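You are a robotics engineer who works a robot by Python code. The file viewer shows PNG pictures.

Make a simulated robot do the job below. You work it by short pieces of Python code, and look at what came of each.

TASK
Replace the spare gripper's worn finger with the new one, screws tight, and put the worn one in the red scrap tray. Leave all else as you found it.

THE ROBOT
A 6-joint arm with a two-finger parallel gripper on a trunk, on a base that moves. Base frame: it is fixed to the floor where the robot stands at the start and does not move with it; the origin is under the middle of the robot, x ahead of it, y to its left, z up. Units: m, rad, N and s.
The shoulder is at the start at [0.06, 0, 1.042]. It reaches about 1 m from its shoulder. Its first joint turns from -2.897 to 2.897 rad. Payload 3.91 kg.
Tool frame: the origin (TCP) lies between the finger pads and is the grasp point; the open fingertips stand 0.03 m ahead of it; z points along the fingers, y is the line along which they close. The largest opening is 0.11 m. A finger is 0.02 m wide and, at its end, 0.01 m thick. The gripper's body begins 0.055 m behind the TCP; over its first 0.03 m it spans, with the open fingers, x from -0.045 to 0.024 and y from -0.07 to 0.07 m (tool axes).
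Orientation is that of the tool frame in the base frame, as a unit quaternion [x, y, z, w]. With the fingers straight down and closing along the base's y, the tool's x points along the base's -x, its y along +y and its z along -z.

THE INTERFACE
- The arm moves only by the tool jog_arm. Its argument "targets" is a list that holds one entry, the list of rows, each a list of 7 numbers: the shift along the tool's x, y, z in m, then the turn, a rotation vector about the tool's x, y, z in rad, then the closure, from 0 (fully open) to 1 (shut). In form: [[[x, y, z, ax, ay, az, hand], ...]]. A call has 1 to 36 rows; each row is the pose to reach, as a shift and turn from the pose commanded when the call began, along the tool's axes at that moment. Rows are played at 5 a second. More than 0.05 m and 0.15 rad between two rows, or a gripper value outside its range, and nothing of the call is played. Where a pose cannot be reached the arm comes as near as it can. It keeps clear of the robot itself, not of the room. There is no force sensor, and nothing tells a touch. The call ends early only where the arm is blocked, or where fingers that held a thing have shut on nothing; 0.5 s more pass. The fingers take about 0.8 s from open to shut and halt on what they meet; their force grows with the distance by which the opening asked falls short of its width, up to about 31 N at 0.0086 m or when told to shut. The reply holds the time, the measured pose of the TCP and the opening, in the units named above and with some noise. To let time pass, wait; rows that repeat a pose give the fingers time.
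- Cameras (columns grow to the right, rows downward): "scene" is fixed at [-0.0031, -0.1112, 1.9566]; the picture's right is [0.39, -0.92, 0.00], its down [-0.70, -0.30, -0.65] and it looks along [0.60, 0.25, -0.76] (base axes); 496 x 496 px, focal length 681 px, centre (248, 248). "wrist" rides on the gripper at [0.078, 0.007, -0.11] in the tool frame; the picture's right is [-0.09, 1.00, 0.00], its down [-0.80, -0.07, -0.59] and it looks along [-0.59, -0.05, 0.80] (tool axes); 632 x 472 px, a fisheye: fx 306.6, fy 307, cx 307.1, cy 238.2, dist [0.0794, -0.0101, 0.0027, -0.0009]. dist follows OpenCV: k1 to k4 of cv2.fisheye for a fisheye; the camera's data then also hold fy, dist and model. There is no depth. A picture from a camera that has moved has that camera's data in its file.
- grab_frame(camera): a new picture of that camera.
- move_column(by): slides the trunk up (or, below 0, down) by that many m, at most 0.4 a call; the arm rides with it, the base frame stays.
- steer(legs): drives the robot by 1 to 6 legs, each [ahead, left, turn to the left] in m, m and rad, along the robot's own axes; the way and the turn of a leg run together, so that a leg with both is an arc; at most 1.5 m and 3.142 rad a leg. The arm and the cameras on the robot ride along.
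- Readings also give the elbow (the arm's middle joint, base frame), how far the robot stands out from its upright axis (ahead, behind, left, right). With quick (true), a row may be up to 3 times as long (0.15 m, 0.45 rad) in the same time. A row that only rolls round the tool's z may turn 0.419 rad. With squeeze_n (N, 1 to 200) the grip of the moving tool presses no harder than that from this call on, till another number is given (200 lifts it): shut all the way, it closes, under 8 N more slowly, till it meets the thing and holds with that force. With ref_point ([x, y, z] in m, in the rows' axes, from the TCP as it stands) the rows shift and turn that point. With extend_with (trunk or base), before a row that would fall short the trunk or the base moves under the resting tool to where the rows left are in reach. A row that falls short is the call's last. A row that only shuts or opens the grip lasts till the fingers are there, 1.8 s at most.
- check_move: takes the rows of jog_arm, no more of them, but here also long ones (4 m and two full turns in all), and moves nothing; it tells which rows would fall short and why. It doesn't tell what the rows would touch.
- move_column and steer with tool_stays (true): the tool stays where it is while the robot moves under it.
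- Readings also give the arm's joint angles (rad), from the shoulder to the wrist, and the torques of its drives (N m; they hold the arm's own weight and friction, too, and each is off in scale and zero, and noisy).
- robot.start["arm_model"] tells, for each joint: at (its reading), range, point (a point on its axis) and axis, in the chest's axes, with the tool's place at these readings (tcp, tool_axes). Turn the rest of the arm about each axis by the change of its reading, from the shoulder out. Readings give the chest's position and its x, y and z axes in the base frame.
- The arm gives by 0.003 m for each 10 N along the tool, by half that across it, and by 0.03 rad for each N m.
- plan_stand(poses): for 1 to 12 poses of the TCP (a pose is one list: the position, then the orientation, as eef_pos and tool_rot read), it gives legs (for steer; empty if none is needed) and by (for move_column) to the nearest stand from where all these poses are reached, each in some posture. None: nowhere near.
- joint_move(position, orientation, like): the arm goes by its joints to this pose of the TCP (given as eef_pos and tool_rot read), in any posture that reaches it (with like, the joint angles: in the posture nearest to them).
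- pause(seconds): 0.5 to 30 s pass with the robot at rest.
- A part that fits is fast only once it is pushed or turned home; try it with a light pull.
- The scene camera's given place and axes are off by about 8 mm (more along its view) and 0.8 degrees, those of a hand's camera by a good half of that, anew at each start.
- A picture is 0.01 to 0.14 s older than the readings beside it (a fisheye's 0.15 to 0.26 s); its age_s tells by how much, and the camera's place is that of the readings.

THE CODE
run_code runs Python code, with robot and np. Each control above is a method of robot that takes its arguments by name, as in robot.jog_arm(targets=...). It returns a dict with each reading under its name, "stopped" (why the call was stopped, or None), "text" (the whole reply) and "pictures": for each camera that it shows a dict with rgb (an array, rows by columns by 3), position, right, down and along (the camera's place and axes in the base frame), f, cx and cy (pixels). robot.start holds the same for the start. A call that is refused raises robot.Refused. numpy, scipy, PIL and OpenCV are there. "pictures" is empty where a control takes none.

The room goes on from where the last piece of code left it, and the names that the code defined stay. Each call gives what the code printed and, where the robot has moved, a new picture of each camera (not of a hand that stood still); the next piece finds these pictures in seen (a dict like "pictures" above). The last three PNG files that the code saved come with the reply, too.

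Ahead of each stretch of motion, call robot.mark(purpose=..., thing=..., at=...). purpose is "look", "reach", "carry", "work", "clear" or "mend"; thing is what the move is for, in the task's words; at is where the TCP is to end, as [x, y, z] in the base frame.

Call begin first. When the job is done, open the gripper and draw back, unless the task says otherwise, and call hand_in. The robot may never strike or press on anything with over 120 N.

Request:
begin()

```text
The code runs in /workdir/runs/start0.
time: 0.0
eef_pos: [0.4756, 0.3648, 1.1769]
tool_rot: [0.0, 1.0, 0.0, 0.0]
grip_width: 0.1099
joint angles: [-0.836, 0.562, 0.0, 1.009, 0.0, 1.571, 0.836]
joint torques: [-0.49, -21.83, -1.02, -7.71, -1.26, -0.06, 0.09]
elbow: [0.1861, 0.1378, 1.433]
trunk travel left (down, up): [-0.457, 0.083]
robot x, y, heading: [-0.0008, -0.0039, 0.002]
stands out: [0.526, 0.28, 0.453, 0.28]
chest position: [0.0003, 0.0017, 1.0414]
chest axes: [[1.0, 0.0, -0.0007], [0.0, 1.0, -0.0013], [0.0007, 0.0013, 1.0]]
at 0 s; pictures: scene, wrist
```

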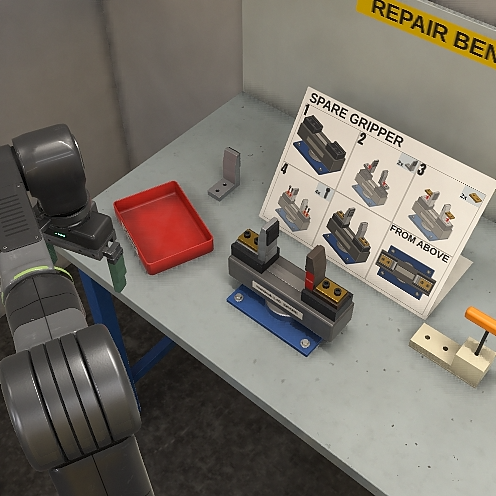

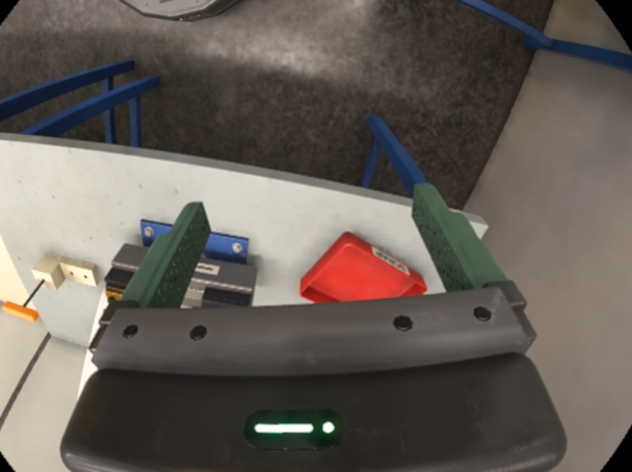

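```python
import cv2, json
from PIL import Image
print(robot.start.keys())
print(robot.start['text'])
print(robot.start['arm_model'])
for k,p in robot.start['pictures'].items():
    print(k,{a:b for a,b in p.items() if a!='rgb'})
def crop(p,x0,y0,x1,y1,s,name):
    im=p['rgb'] if isinstance(p,dict) else p
    c=im[y0:y1,x0:x1]
    c=cv2.resize(c,None,fx=s,fy=s,interpolation=cv2.INTER_CUBIC)
    Image.fromarray(c).save(name)
S=robot.start['pictures']['scene']
crop(S,250,80,496,320,5,'a.png')
crop(S,210,200,370,370,7,'b.png')
crop(S,390,290,496,400,8,'c.png')
```

```text
dict_keys(['stopped', 'text', 'time', 'eef_pos', 'tool_rot', 'grip_width', 'joint angles', 'joint torques', 'elbow', 'trunk travel left (down, up)', 'robot x, y, heading', 'stands out', 'chest position', 'chest axes', 'pictures', 'arm_model'])
time: 0.0
eef_pos: [0.4756, 0.3648, 1.1769]
tool_rot: [0.0, 1.0, 0.0, 0.0]
grip_width: 0.1099
joint angles: [-0.836, 0.562, 0.0, 1.009, 0.0, 1.571, 0.836]
joint torques: [-0.49, -21.83, -1.02, -7.71, -1.26, -0.06, 0.09]
elbow: [0.1861, 0.1378, 1.433]
trunk travel left (down, up): [-0.457, 0.083]
robot x, y, heading: [-0.0008, -0.0039, 0.002]
stands out: [0.526, 0.28, 0.453, 0.28]
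chest position: [0.0003, 0.0017, 1.0414]
chest axes: [[1.0, 0.0, -0.0007], [0.0, 1.0, -0.0013], [0.0007, 0.0013, 1.0]]
{'at': [-0.83549, 0.56147, 0.0, 1.00863, 0.00017, 1.57132, 0.83549], 'range': [[-2.86234, 2.86234], [-1.46608, 2.05949], [0.0, 0.0], [0.03491, 2.6529], [-2.86234, 2.86234], [-2.00713, 2.00713], [-3.00197, 3.00197]], 'point': [[0.0594, -0.0011, -0.1798], [0.0592, -0.0013, 0.0002], [0.1052, 0.0495, 0.1095], [0.1841, 0.1366, 0.3911], [0.2614, 0.2221, 0.3413], [0.4739, 0.36, 0.3418], [0.474, 0.3601, 0.2718]], 'axis': [[0.0007, 0.0013, -1.0], [-0.7417, 0.6708, 0.0003], [0.0, 0.0, 0.0], [-0.7417, 0.6708, 0.0003], [0.6708, 0.7417, 0.0023], [-0.7417, 0.6708, 0.0004], [0.0008, 0.0016, -1.0]], 'slides': [False, False, False, False, False, False, False], 'tcp': [0.4741, 0.3603, 0.1368], 'tool_axes': [[-1.0, -0.0001, -0.0008], [-0.0001, 1.0, 0.0015], [0.0008, 0.0016, -1.0]]}
scene {'position': array([-0.0031, -0.1112,  1.9566]), 'right': array([ 0.3923, -0.9198,  0.    ]), 'down': array([-0.6995, -0.2984, -0.6493]), 'along': array([ 0.5973,  0.2548, -0.7605]), 'f': 681.4, 'cx': 248.0, 'cy': 248.0, 'age_s': 0.034}
wrist {'position': array([0.3979, 0.3691, 1.2885]), 'right': array([ 0.0873,  0.9961, -0.0013]), 'down': array([ 0.8011, -0.0694,  0.5945]), 'along': array([ 0.5921, -0.0531, -0.8041]), 'f': 306.6, 'cx': 307.1, 'cy': 238.2, 'fy': 307.0, 'dist': array([ 0.0794, -0.0101,  0.0027, -0.0009]), 'model': 'fisheye', 'age_s': 0.223}
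at 0 s; pictures: a.png, b.png, c.png
```

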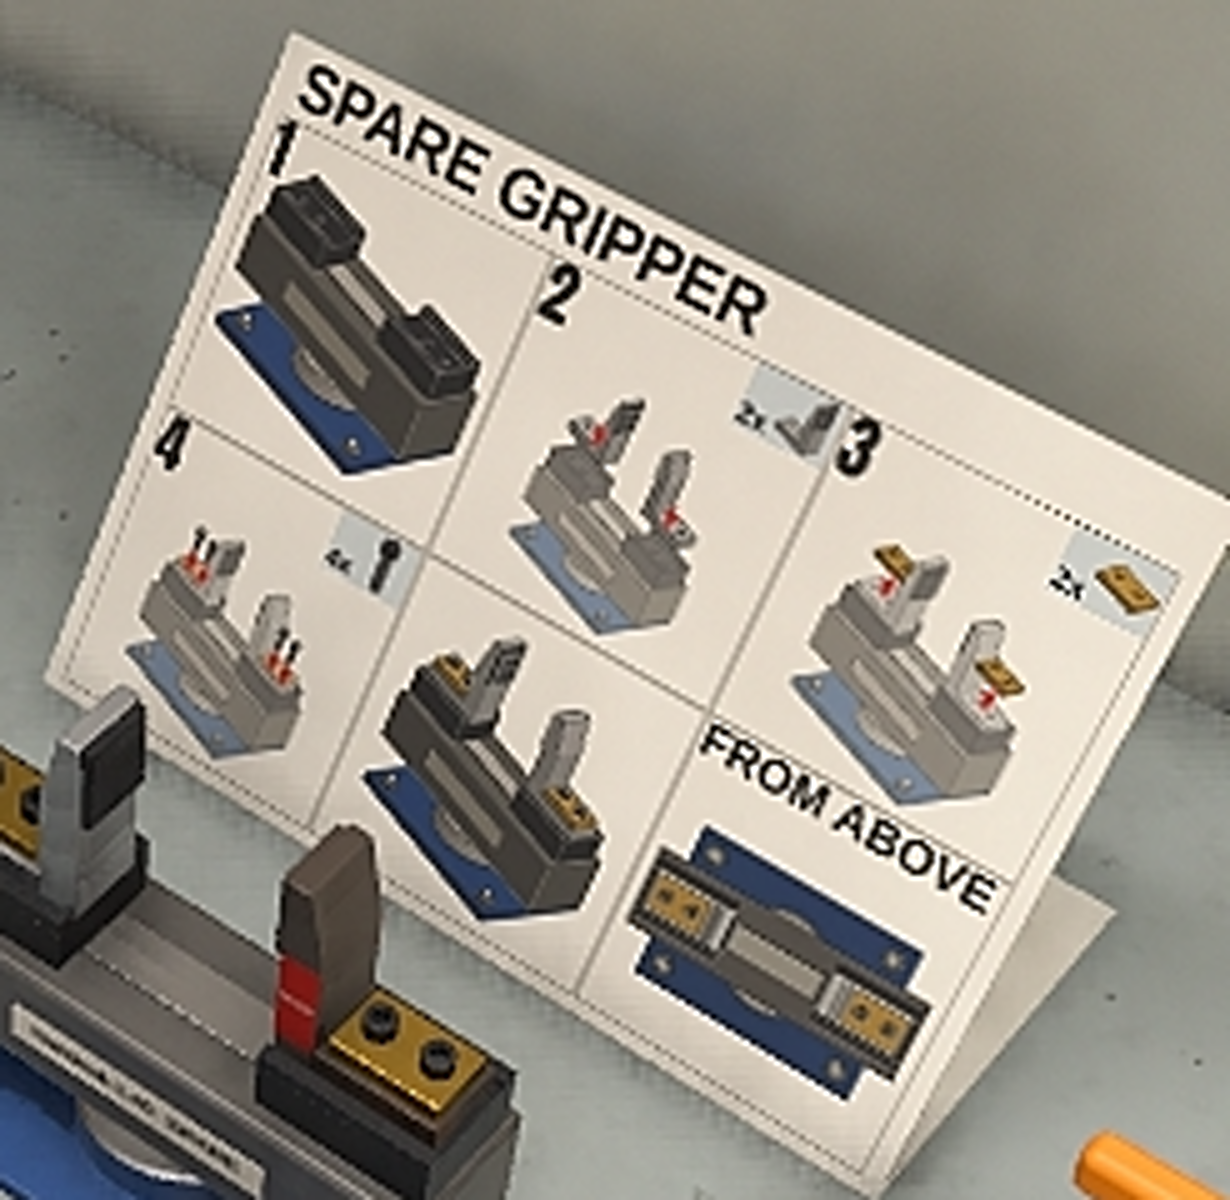

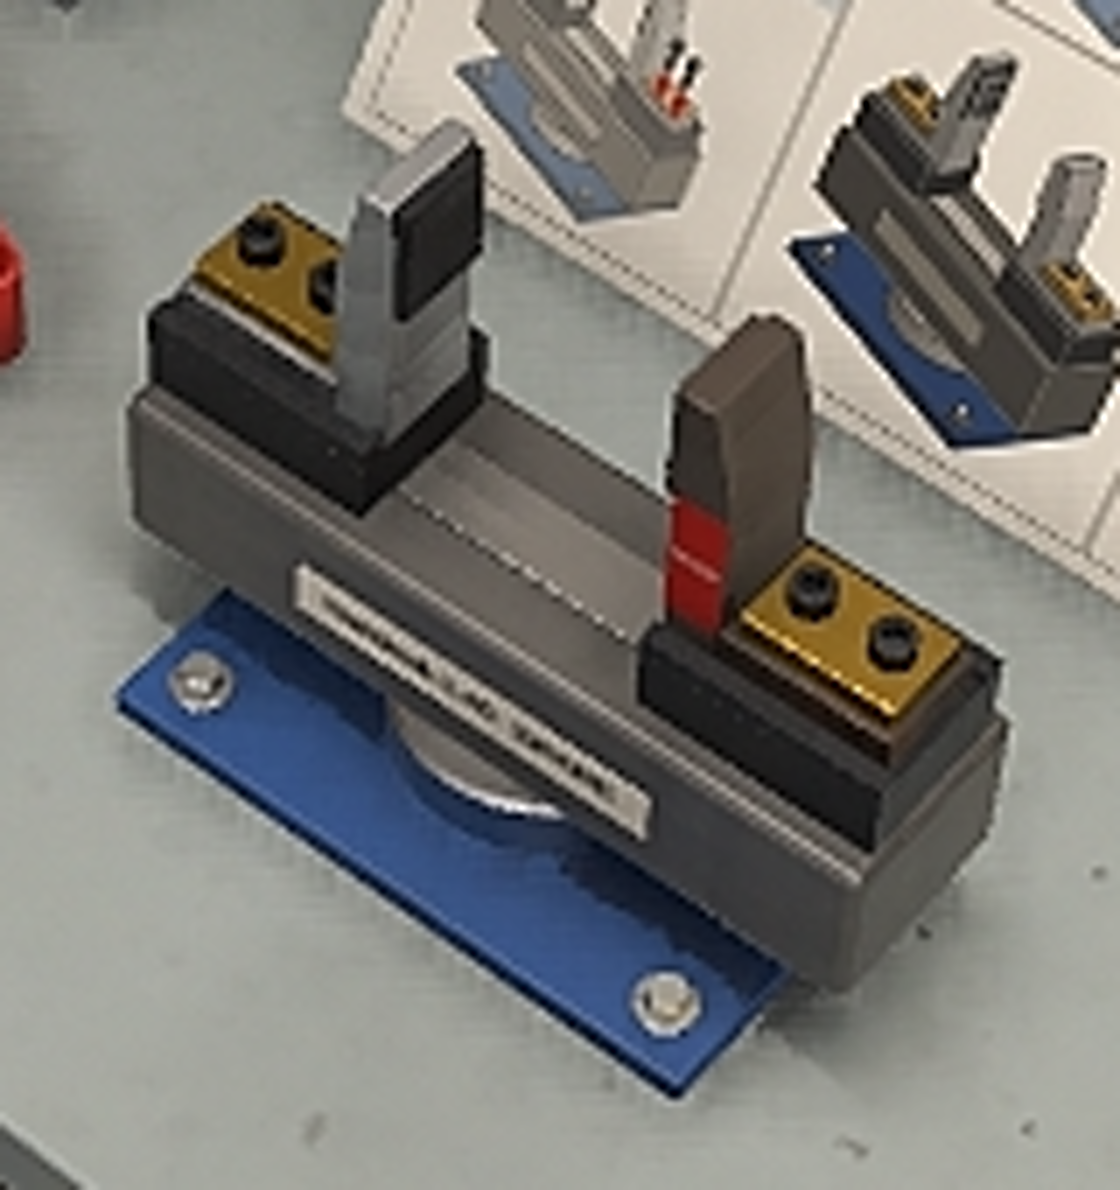

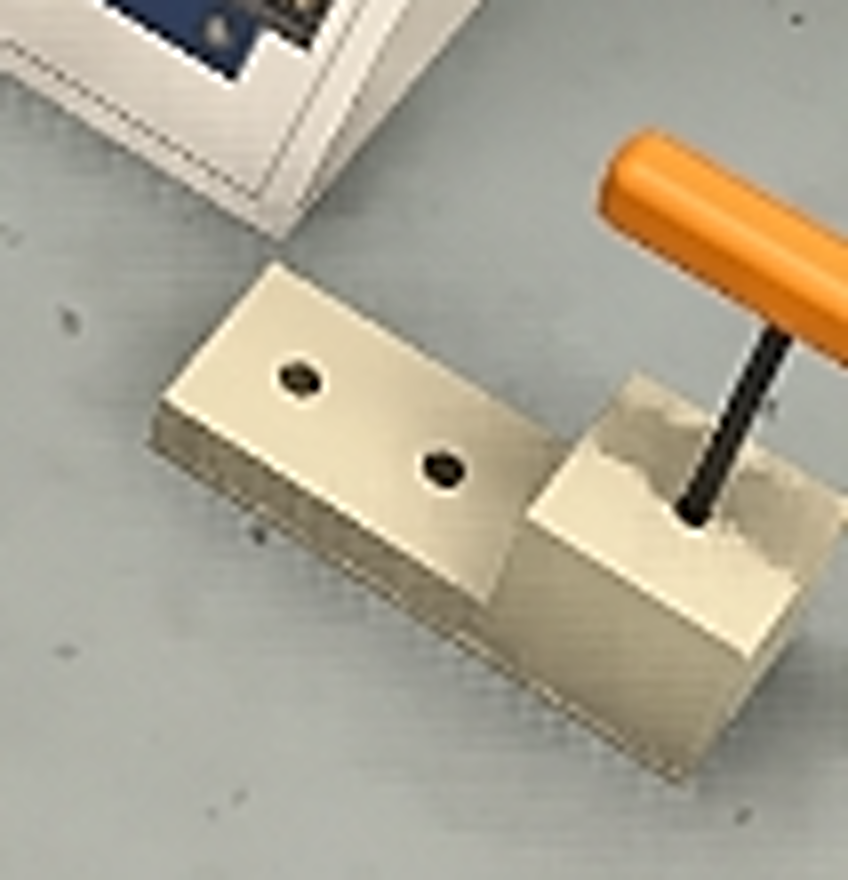

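```python
from scipy.spatial.transform import Rotation as R
def grab(cam,n=6):
    ps=[robot.grab_frame(camera=cam) for i in range(n)]
    p=dict(ps[-1]['pictures'][cam])
    p['rgb']=np.clip(np.mean([q['pictures'][cam]['rgb'].astype(float) for q in ps],0)+.5,0,255).astype(np.uint8)
    for k in ['position','right','down','along']:
        p[k]=np.mean([q['pictures'][cam][k] for q in ps],0)
    p['r']=ps
    return p
S0=grab('scene',12); W0=grab('wrist',12)
print(S0['r'][0]['text']); print(W0['r'][0]['text']); print(W0['r'][0].keys())
print([q['pictures']['wrist']['position'] for q in W0['r']])
crop(S0,100,130,260,290,7,'a.png')
crop(W0,0,190,280,350,5,'b.png')
crop(S0,0,0,496,496,2.5,'c.png')
```

```text
taken
taken
dict_keys(['stopped', 'text', 'taken', 'pictures'])
[array([0.3979, 0.3691, 1.2885]), array([0.3979, 0.3691, 1.2885]), array([0.3979, 0.3691, 1.2885]), array([0.3979, 0.3691, 1.2885]), array([0.3979, 0.3691, 1.2885]), array([0.3979, 0.3691, 1.2885]), array([0.3979, 0.3691, 1.2885]), array([0.3979, 0.3691, 1.2885]), array([0.3979, 0.3691, 1.2885]), array([0.3979, 0.3691, 1.2885]), array([0.3979, 0.3691, 1.2885]), array([0.3979, 0.3691, 1.2885])]
at 0 s; pictures: a.png, b.png, c.png
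```

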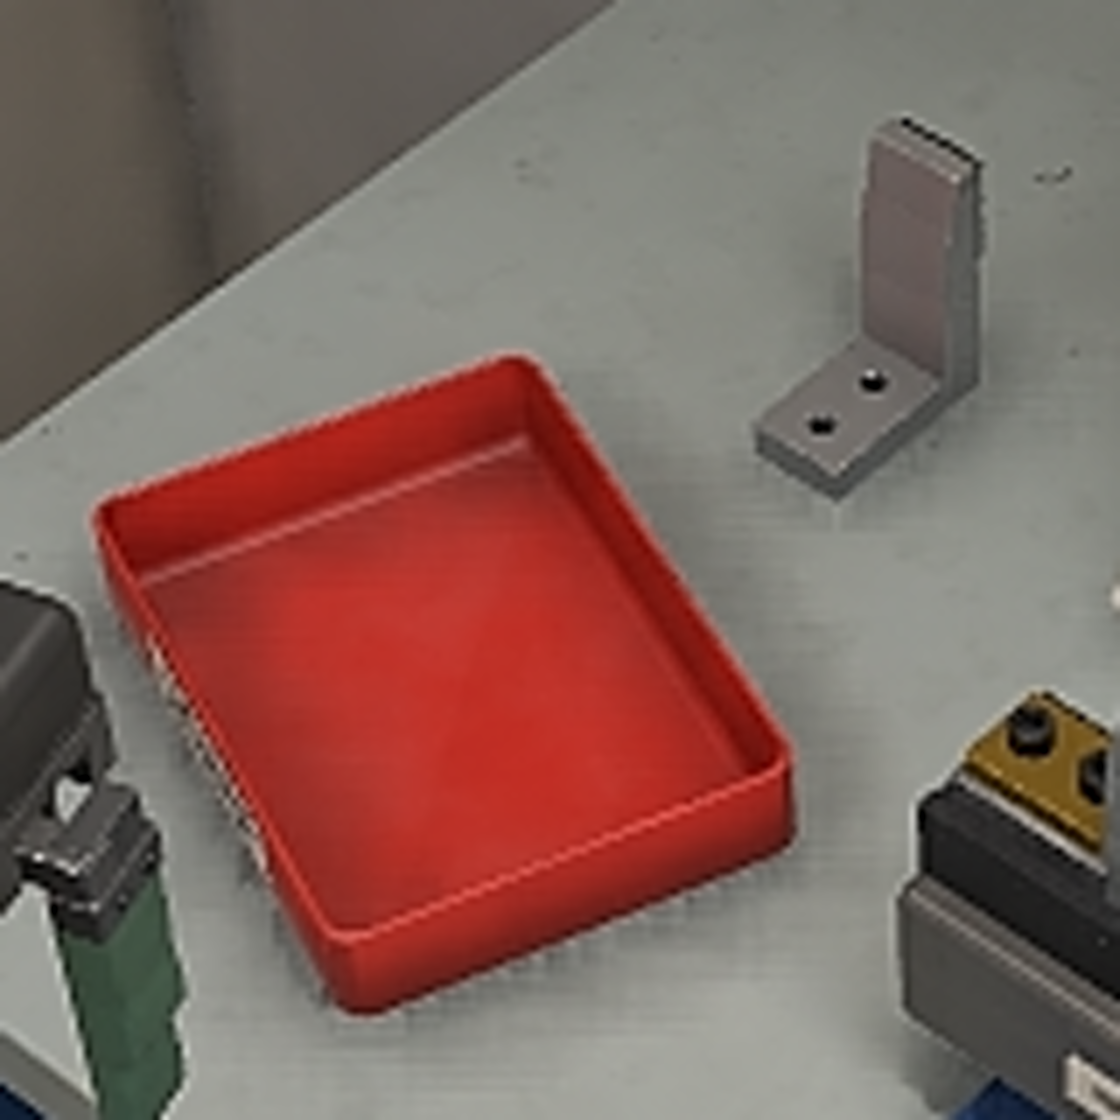

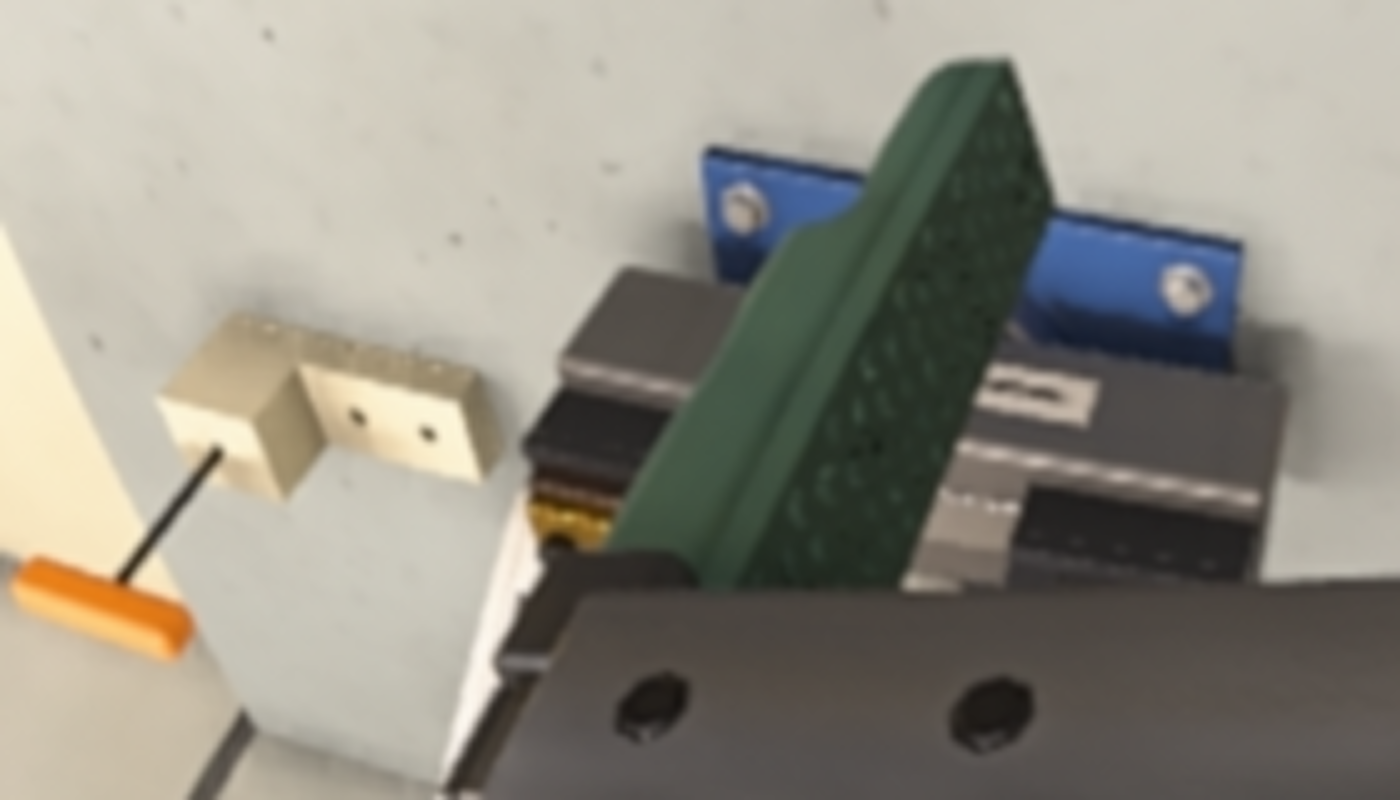

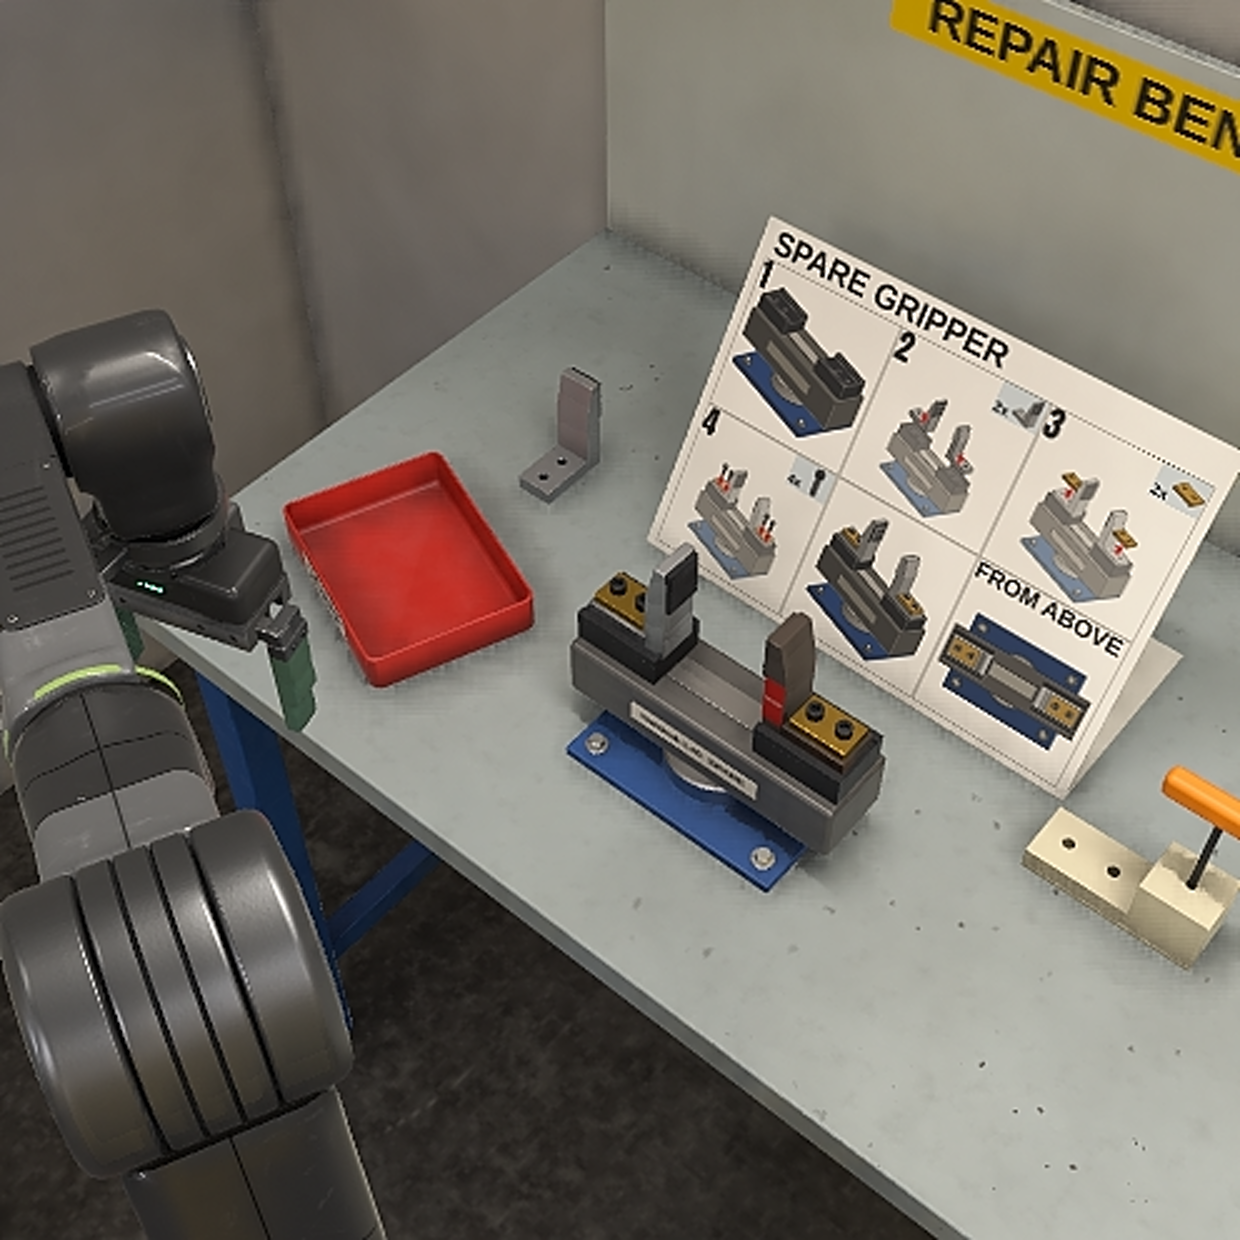

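```python
def Rc(p):
    M=np.array([p['right'],p['down'],p['along']]).T
    u,s,vt=np.linalg.svd(M); return u@vt
def ray_cam(p,u,v):
    if 'dist' in p:
        x=(u-p['cx'])/p['f']; y=(v-p['cy'])/p['fy']; td=np.hypot(x,y); k=p['dist']; t=td
        for i in range(20):
            t2=t*t; f=t*(1+k[0]*t2+k[1]*t2**2+k[2]*t2**3+k[3]*t2**4)-td
            t-=f/(1+3*k[0]*t2+5*k[1]*t2**2+7*k[2]*t2**3+9*k[3]*t2**4)
        d=np.array([x/max(td,1e-9)*np.sin(t),y/max(td,1e-9)*np.sin(t),np.cos(t)])
    else:
        d=np.array([(u-p['cx'])/p['f'],(v-p['cy'])/p['f'],1.]); d/=np.linalg.norm(d)
    return d
def ray(p,u,v): return np.array(p['position']),Rc(p)@ray_cam(p,u,v)
def proj_cam(p,c):
    c=np.atleast_2d(c)
    if 'dist' in p:
        r=np.hypot(c[:,0],c[:,1]); t=np.arctan2(r,c[:,2]); k=p['dist']; t2=t*t
        td=t*(1+k[0]*t2+k[1]*t2**2+k[2]*t2**3+k[3]*t2**4); r=np.maximum(r,1e-12)
        return np.c_[p['cx']+p['f']*td*c[:,0]/r,p['cy']+p['fy']*td*c[:,1]/r]
    return np.c_[p['cx']+p['f']*c[:,0]/c[:,2],p['cy']+p['f']*c[:,1]/c[:,2]]
def proj(p,X):
    X=np.array(X,float); o=proj_cam(p,(np.atleast_2d(X)-p['position'])@Rc(p))
    return o[0] if X.ndim==1 else o
def tri(obs):
    A=np.zeros((3,3)); b=np.zeros(3); rs=[]
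    for p,(u,v) in obs:
        o,d=ray(p,u,v); M=np.eye(3)-np.outer(d,d); A+=M; b+=M@o; rs.append((o,M))
    X=np.linalg.solve(A,b)
    return X,[round(float(np.linalg.norm(M@(X-o)))*1000,1) for o,M in rs]
def onz(p,u,v,z):
    o,d=ray(p,u,v); return o+d*(z-o[2])/d[2]
def unc(x,y,x0,y0,s): return ((x+.5)/s-.5+x0,(y+.5)/s-.5+y0)
np.set_printoptions(precision=4,suppress=True,linewidth=150)
sb=lambda x,y:unc(x,y,210,200,7); sc=lambda x,y:unc(x,y,390,290,8); wb=lambda x,y:unc(x,y,0,190,5); sa=lambda x,y:unc(x,y,100,130,7)
pairs={'boltR':(sb(667,1000),wb(743,211)),'boltL':(sb(201,681),wb(1186,291)),'hole1':(sc(299,379),wb(428,433)),'hole2':(sc(443,469),wb(358,416)),
'keyhole':(sc(692,515),wb(217,453)),'blk_fr':(sc(748,657),wb(160,399)),'blk_fl':(sc(527,513),wb(246,420)),'blk_bl':(sc(636,371),wb(284,500)),
'low_fl':(sc(161,399),wb(460,402)),'low_bl':(sc(276,261),wb(479,482)),'blueR':(sb(678,1085),wb(703,155)),'blueL':(sb(116,693),wb(1243,250))}
for k,(a,b) in pairs.items(): print(k,*tri([(S0,a),(W0,b)]))
```

```text
boltR [0.6682 0.0618 0.877 ] [4.6, 4.6]
boltL [0.7173 0.2178 0.8755] [4.2, 4.2]
hole1 [ 0.7633 -0.1444  0.8835] [5.6, 5.6]
hole2 [ 0.7522 -0.1804  0.8835] [5.5, 5.5]
keyhole [ 0.7357 -0.2308  0.9224] [4.4, 4.4]
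blk_fr [ 0.7067 -0.249   0.9195] [4.4, 4.4]
blk_fl [ 0.7196 -0.1973  0.9227] [6.2, 6.2]
blk_bl [ 0.7679 -0.2124  0.9204] [6.0, 6.0]
low_fl [ 0.7471 -0.1161  0.8819] [5.0, 5.0]
low_bl [ 0.7925 -0.1318  0.8845] [5.9, 5.9]
blueR [0.6473 0.0511 0.8716] [5.1, 5.1]
blueL [0.7068 0.2397 0.8697] [5.1, 5.1]
at 0 s; pictures: none, as the robot has not moved
```

```python
print({k:v for k,v in robot.start.items() if k not in('pictures','text','arm_model')})
zt=0.865
sf=lambda x,y:unc(x,y,0,0,2.5)
for k,uv,z in [('edge1',sf(330,770),zt),('edge2',sf(940,1215),zt),('cardL',sf(647,541),zt),('cardR',sf(1062,798),zt),('cardback',sf(1182,657),zt),
 ('nf_c1',sa(757,452),zt),('nf_c2',sa(836,501),zt),('nf_c3',sa(980,385),zt),('nf_h1',sa(821,426),zt+.008),('nf_h2',sa(873,382),zt+.008),
 ('tray1',sa(92,505),zt+.035),('tray2',sa(525,350),zt+.035),('tray3',sa(797,760),zt+.035),('tray4',sa(340,945),zt+.035),('wall',sf(607,228),zt),
 ('s_in',sb(814,582),0.985),('s_out',sb(893,635),0.985),('sL_out',sb(261,233),0.985)]:
    print(k,onz(S0,*uv,z))
print(tri([(S0,sc(625,170)),(W0,wb(183,640))]))
print(tri([(S0,sb(897,714)),(W0,wb(530,497))]))
print(tri([(S0,sb(875,795)),(W0,wb(524,443))]))
def Rdown(yaw): return R.from_euler('z',yaw)*R.from_quat([0,1,0,0])
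def pose(p,yaw): return list(map(float,p))+list(map(float,Rdown(yaw).as_quat()))
print(robot.plan_stand(poses=[pose([0.736,-0.231,1.0],1.27),pose([0.736,-0.231,1.15],1.27),pose([0.87,0.44,0.93],0),pose([0.87,0.44,1.1],0),pose([0.72,0.05,1.15],0),pose([0.65,-0.1,0.9],0)]))
```

```text
{'stopped': None, 'time': 0.0, 'eef_pos': [0.4756, 0.3648, 1.1769], 'tool_rot': [0.0, 1.0, 0.0, 0.0], 'grip_width': 0.1099, 'joint angles': [-0.836, 0.562, 0.0, 1.009, 0.0, 1.571, 0.836], 'joint torques': [-0.49, -21.83, -1.02, -7.71, -1.26, -0.06, 0.09], 'elbow': [0.1861, 0.1378, 1.433], 'trunk travel left (down, up)': [-0.457, 0.083], 'robot x, y, heading': [-0.0008, -0.0039, 0.002], 'stands out': [0.526, 0.28, 0.453, 0.28], 'chest position': [0.0003, 0.0017, 1.0414], 'chest axes': [[1.0, 0.0, -0.0007], [0.0, 1.0, -0.0013], [0.0007, 0.0013, 1.0]]}
edge1 [0.6233 0.4038 0.865 ]
edge2 [ 0.4689 -0.1352  0.865 ]
cardL [0.9479 0.2694 0.865 ]
cardR [ 0.8223 -0.1304  0.865 ]
cardback [ 1.0002 -0.1882  0.865 ]
nf_c1 [0.9657 0.401  0.865 ]
nf_c2 [0.9556 0.3683 0.865 ]
nf_c3 [1.0222 0.3471 0.865 ]
nf_h1 [0.9773 0.3833 0.873 ]
nf_h2 [1.0023 0.3763 0.873 ]
tray1 [0.833  0.5638 0.9   ]
tray2 [0.9471 0.4721 0.9   ]
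tray3 [0.8233 0.3189 0.9   ]
tray4 [0.7084 0.4092 0.9   ]
wall [1.3469 0.4803 0.865 ]
s_in [0.7394 0.0534 0.985 ]
s_out [0.7312 0.0294 0.985 ]
sL_out [0.7941 0.2312 0.985 ]
(array([ 0.7519, -0.1915,  1.0117]), [3.5, 3.5])
(array([0.6961, 0.0185, 0.992 ]), [5.5, 5.5])
(array([0.6809, 0.0178, 0.9804]), [3.8, 3.8])
{'stopped': None, 'text': 'legs: [[0.3, 0.15, 0.0]]\nby: 0.0', 'legs': [[0.3, 0.15, 0.0]], 'by': 0.0, 'pictures': {}}
at 0 s; pictures: scene, wrist
```

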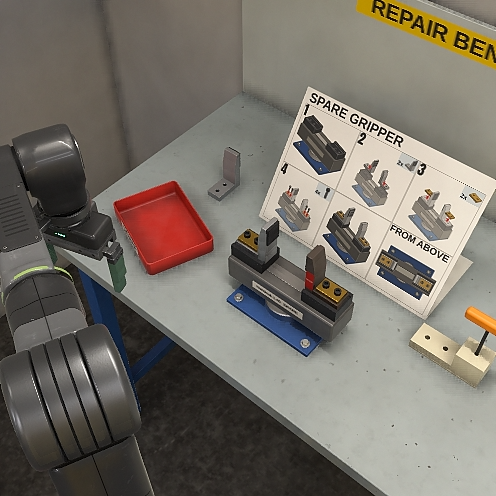

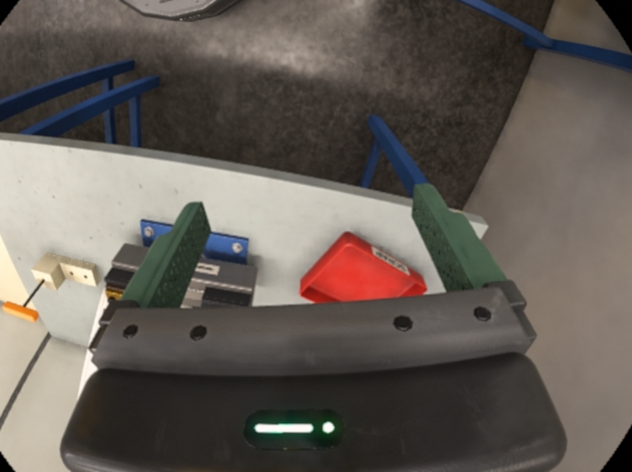

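```python
robot.mark(purpose='reach',thing='hex key (step up to the bench)',at=[0.81,0.45,1.177])
r=robot.steer(legs=[[0.213,0.27,-0.29]])
print(r['text'])
for k,p in r['pictures'].items(): print(k,{a:b for a,b in p.items() if a!='rgb'})
```

```text
time: 2.8
eef_pos: [0.8027, 0.4536, 1.1765]
tool_rot: [0.141, 0.99, -0.001, -0.001]
grip_width: 0.1099
joint angles: [-0.836, 0.562, 0.0, 1.009, 0.0, 1.573, 0.836]
joint torques: [-0.68, -21.84, -0.94, -8.01, -1.29, -0.08, 0.12]
elbow: [0.461, 0.3159, 1.4332]
trunk travel left (down, up): [-0.457, 0.083]
robot x, y, heading: [0.2462, 0.2365, -0.282]
stands out: [0.526, 0.28, 0.453, 0.28]
chest position: [0.2464, 0.2386, 1.0426]
chest axes: [[0.9601, -0.2795, -0.0007], [0.2795, 0.9601, -0.0012], [0.001, 0.001, 1.0]]
at 3 s; pictures: scene, wrist
```

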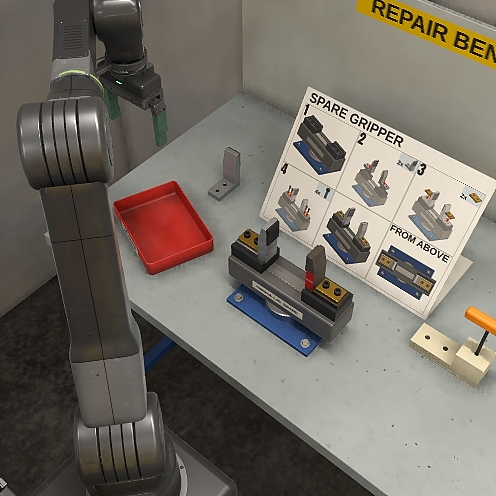

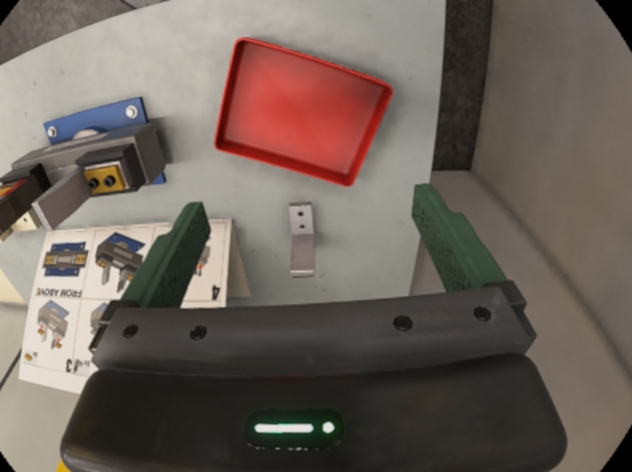

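```python
r1=r
S1=grab('scene',8); W1=grab('wrist',8)
print({a:b for a,b in W1.items() if a not in('rgb','r')})
print({a:b for a,b in seen['wrist'].items() if a not in('rgb','r')})
crop(W1,0,80,200,260,6,'a.png')
crop(W1,260,190,350,290,10,'b.png')
crop(W1,10,210,260,400,5,'c.png')
```

```text
{'position': array([0.731 , 0.4817, 1.2882]), 'right': array([ 0.3628,  0.9319, -0.0032]), 'down': array([ 0.7514, -0.2905,  0.5923]), 'along': array([ 0.5511, -0.2173, -0.8057]), 'f': 306.6, 'cx': 307.1, 'cy': 238.2, 'fy': 307.0, 'dist': array([ 0.0794, -0.0101,  0.0027, -0.0009]), 'model': 'fisheye', 'age_s': 0.212}
{'position': array([0.731 , 0.4817, 1.2882]), 'right': array([ 0.3628,  0.9319, -0.0032]), 'down': array([ 0.7514, -0.2905,  0.5923]), 'along': array([ 0.5511, -0.2173, -0.8057]), 'f': 306.6, 'cx': 307.1, 'cy': 238.2, 'fy': 307.0, 'dist': array([ 0.0794, -0.0101,  0.0027, -0.0009]), 'model': 'fisheye', 'age_s': 0.212}
at 3 s; pictures: a.png, b.png, c.png
```

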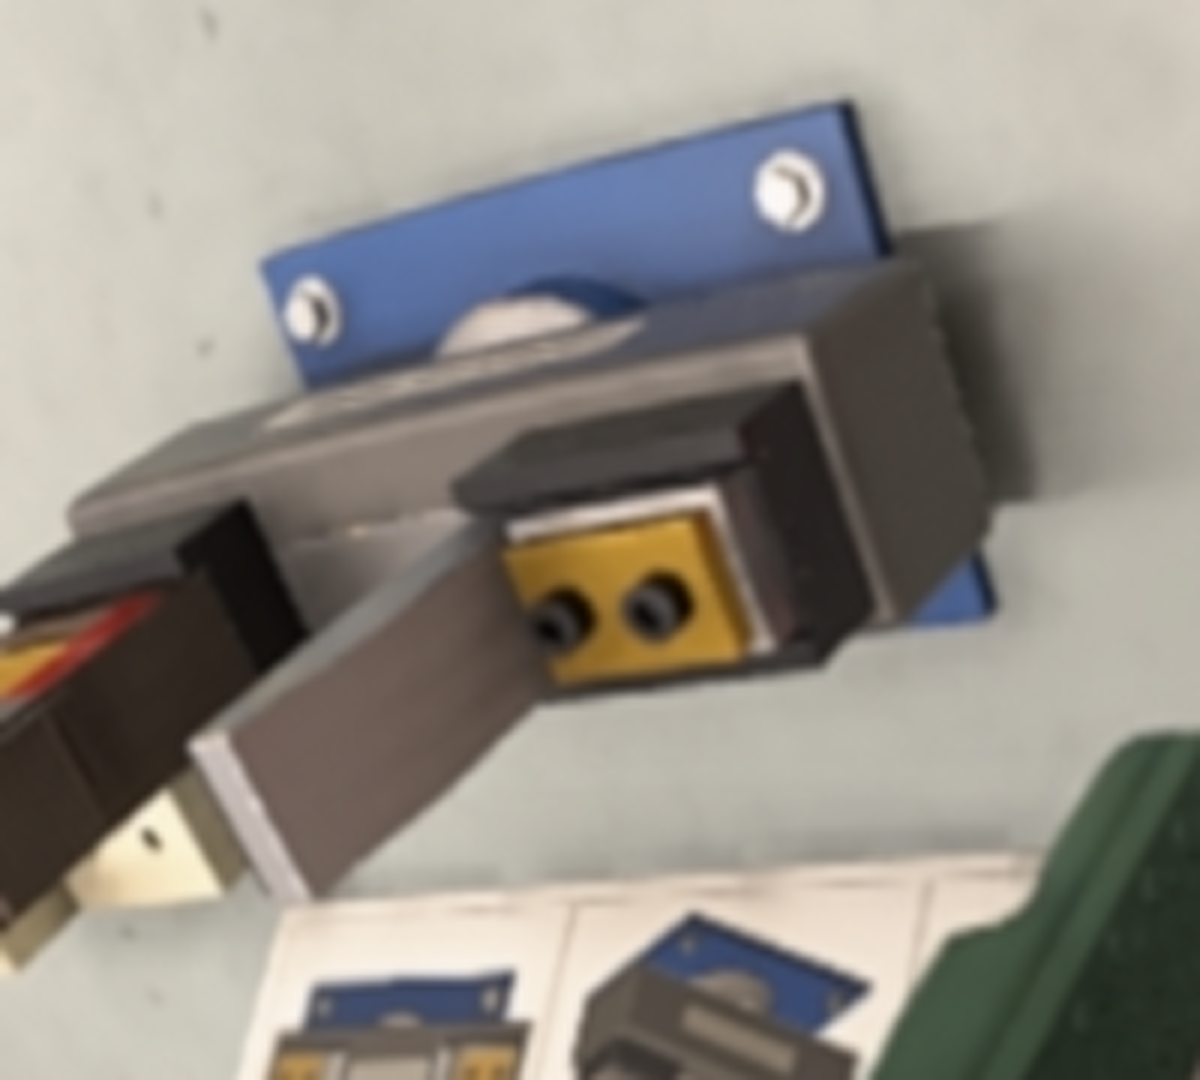

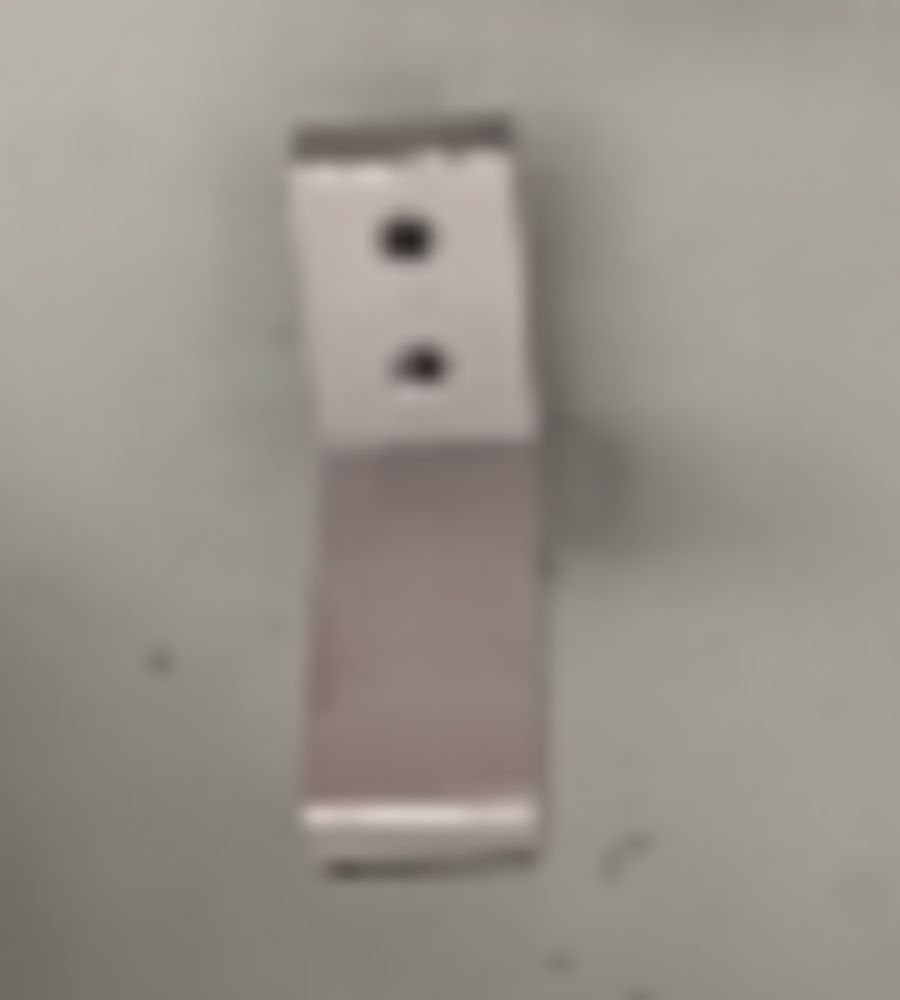

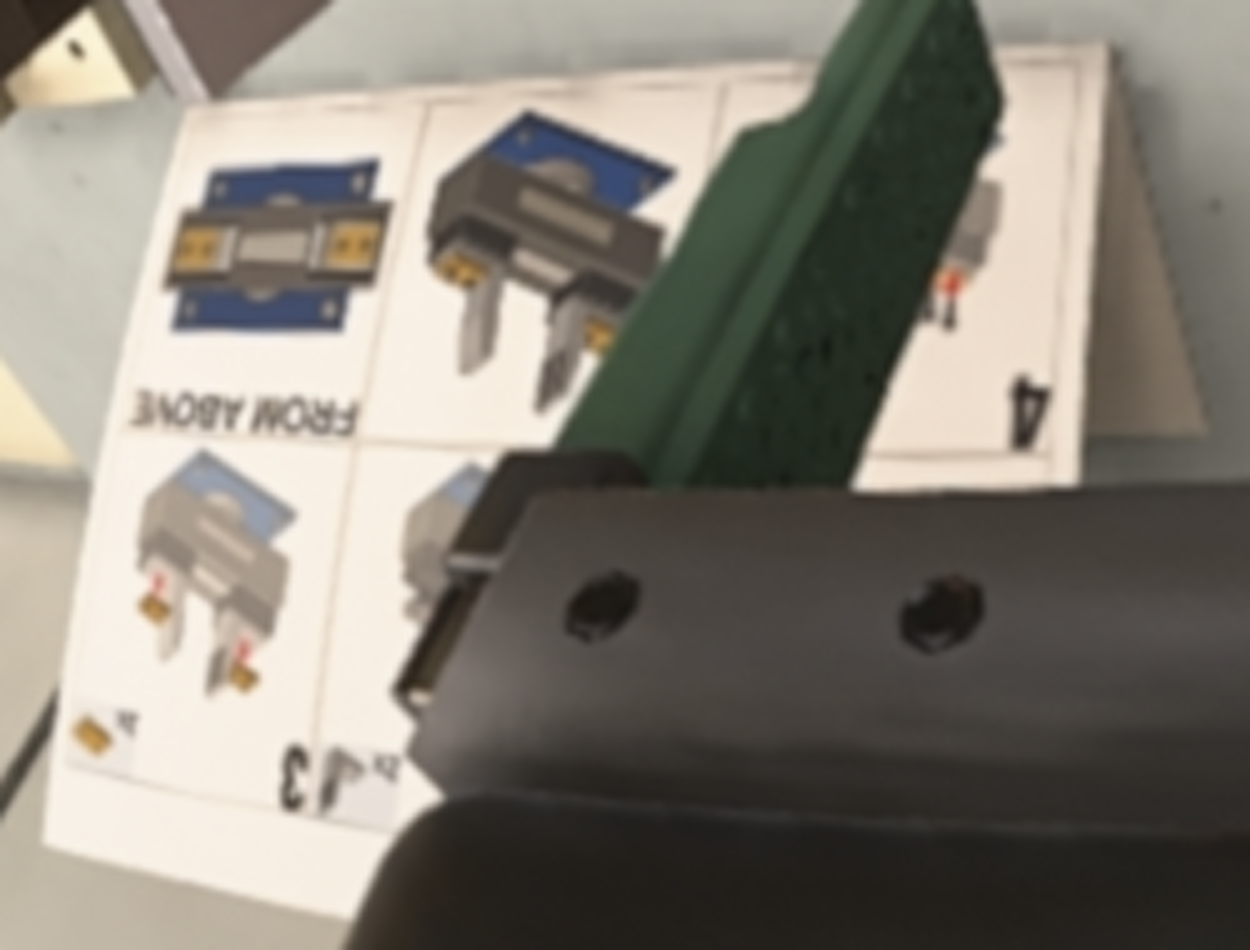

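```python
w1a=lambda x,y:unc(x,y,0,80,6); w1b=lambda x,y:unc(x,y,260,190,10); w1c=lambda x,y:unc(x,y,10,210,5)
for k,o in {'boltL':[(S0,sb(201,681)),(W0,wb(1186,291)),(W1,w1a(783,194))],'boltR':[(S0,sb(667,1000)),(W0,wb(743,211)),(W1,w1a(308,314))],
'nf_h1':[(S0,sa(821,426)),(W1,w1b(407,238))],'nf_h2':[(S0,sa(873,382)),(W1,w1b(419,365))],'nf_top':[(S0,sa(918,155)),(W1,w1b(421,818))],
'sL_out':[(S0,sb(261,233)),(W1,w1a(648,610))],'Ltop':[(S0,sb(362,195)),(W1,w1a(222,732))],'cardTR':[(S0,sf(1245,445)),(W1,w1c(45,843))],'cardBL':[(S0,sf(647,541)),(W1,w1c(1108,42))]}.items(): print(k,*tri(o))
R0=R.from_quat([0,1,0,0]).as_matrix()
Mrot=R0.T@Rc(robot.start['pictures']['wrist']); Mpos=np.array([0.078,0.007,-0.110])
def toolpose(w):
    Rt=Rc(w)@Mrot.T; return np.array(w['position'])-Rt@Mpos,R.from_matrix(Rt)
def yawtilt(Rt):
    M=Rt.as_matrix(); return np.arctan2(-M[1,0],-M[0,0]),M[:2,2]
LOG=[]
class C: pass
st=C(); st.p,st.R=toolpose(W1); st.g=0.0
st.R=Rdown(yawtilt(st.R)[0])
def report(r,tag=''):
    w=r['pictures'].get('wrist') or robot.grab_frame(camera='wrist')['pictures']['wrist']
    p,Rt=toolpose(w); y,t=yawtilt(Rt)
    LOG.append(dict(r={k:v for k,v in r.items() if k!='pictures'},cam={k:v for k,v in w.items() if k!='rgb'},cp=st.p.copy(),cR=st.R,tag=tag))
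    st.mp,st.mR,st.r=p,Rt,r
    print(tag,'t',r['time'],'stop',r['stopped'],'| cmd',st.p,'meas',p,'d(mm)',np.round((p-st.p)*1000,1),'eef-meas',np.round((np.array(r['eef_pos'])-p)*1000,1),'yaw %.1f'%np.degrees(y),'drot(mrad)',np.round((Rt*st.R.inv()).as_rotvec()*1000,1),'w',r['grip_width'])
    print('   q',r['joint angles'],'tau',r['joint torques'],'chestz',r['chest position'][2])
def torows(poses):
    return [[*map(float,st.R.inv().apply(p-st.p)),*map(float,(st.R.inv()*Q).as_rotvec()),float(g)] for p,Q,g in poses]
def play(poses,tag='',**kw):
    assert len(poses)<=36,len(poses)
    r=robot.jog_arm(targets=[torows(poses)],**kw)
    st.p,st.R,st.g=np.array(poses[-1][0],float),poses[-1][1],poses[-1][2]
    report(r,tag)
    if r['stopped'] or 'short' in r['text']: print(r['text'])
    return r
def path(wps,v=0.04,w=0.13,blend=0.03,vend=None):
    # waypoints (p,R,g) -> rows on a rounded, eased path
    P=[st.p]+[np.array(a[0],float) for a in wps]; Q=[st.R]+[a[1] for a in wps]; G=[st.g]+[a[2] for a in wps]
    L=[max(np.linalg.norm(P[i+1]-P[i])/v,(Q[i].inv()*Q[i+1]).magnitude()/w,1e-3) for i in range(len(wps))]
    T=np.r_[0,np.cumsum(L)]
    def at(s):
        s=min(max(s,0),T[-1]); i=min(np.searchsorted(T,s,side='right')-1,len(L)-1); f=(s-T[i])/L[i]
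        return P[i]+f*(P[i+1]-P[i]),Q[i]*R.from_rotvec(f*(Q[i].inv()*Q[i+1]).as_rotvec()),G[i]+f*(G[i+1]-G[i])
    n=1
    while True:
        k=np.arange(n); sp=np.minimum(1,np.minimum((k+1)*0.4,(n-k)*(vend or 0.3)))
        if sp.sum()>=T[-1]: break
        n+=1
    out=[]
    for s in np.cumsum(sp)*T[-1]/sp.sum():
        p,q,g=at(s); h=min(blend/v,s,T[-1]-s)
        if h>1e-6: p=np.mean([at(s+d)[0] for d in np.linspace(-h,h,9)],0)
        out.append((p,q,min(max(g,0),1)))
    return out
def go(wps,tag='',v=0.04,w=0.13,blend=0.03,vend=None,**kw): return play(path(wps,v,w,blend,vend),tag,**kw)
def gw(width): return 1-width/0.11
D=np.radians
print(st.p,yawtilt(st.R))
pp=path([([0.755,0.085,1.12],Rdown(D(28)),0)])
print(len(pp),robot.check_move(targets=[torows(pp)])['text'])
```

```text
boltL [0.7145 0.2178 0.8789] [4.7, 4.0, 0.9]
boltR [0.6668 0.0625 0.878 ] [5.3, 4.0, 1.5]
nf_h1 [0.9626 0.3785 0.8845] [3.5, 3.5]
nf_h2 [0.986  0.3712 0.8849] [4.2, 4.2]
nf_top [1.0104 0.3638 0.9633] [4.0, 4.0]
sL_out [0.7713 0.2239 1.0081] [3.3, 3.3]
Ltop [0.741  0.183  1.0716] [3.0, 3.0]
cardTR [ 0.9551 -0.1724  1.129 ] [7.9, 7.9]
cardBL [0.9359 0.267  0.8735] [3.7, 3.7]
[0.8036 0.4531 1.178 ] (np.float64(-0.2838127618380062), array([0., 0.]))
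12 every row is in reach
at 3 s; pictures: scene, wrist
```

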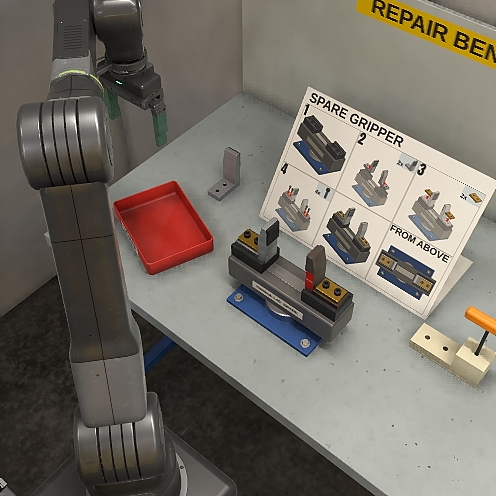

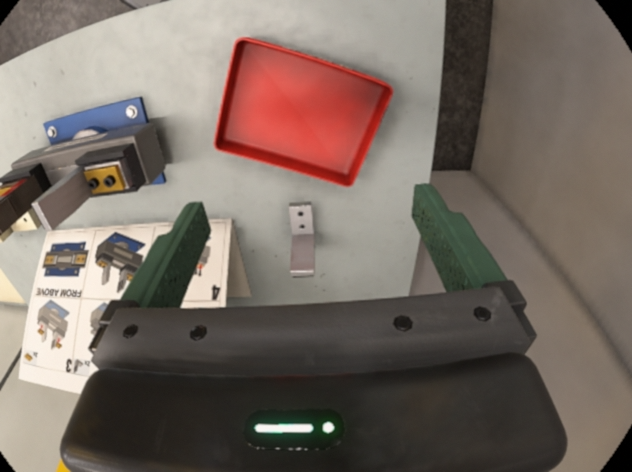

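```python
robot.mark(purpose='reach',thing='hex key (by way of the worn finger)',at=[0.725,0.065,1.135])
r=go([([0.725,0.065,1.135],Rdown(D(5)),0)],'over')
S2=grab('scene',6); W2=grab('wrist',8)
crop(W2,0,0,632,330,2.4,'a.png')
crop(W2,200,80,400,260,6,'b.png')
```

```text
over t 5.6 stop None | cmd [0.725 0.065 1.135] meas [0.7251 0.0635 1.1339] d(mm) [ 0.1 -1.5 -1.1] eef-meas [ 1.3  0.3 -0.3] yaw 5.2 drot(mrad) [ 0.7 -2.6  2.8] w 0.1099
   q [-0.073, 0.354, 0.0, 1.422, 0.0, 1.36, -0.3] tau [-0.08, -15.8, -1.02, -7.27, -1.32, -0.08, 0.11] chestz 1.0412
at 6 s; pictures: scene, wrist, a.png, b.png
```

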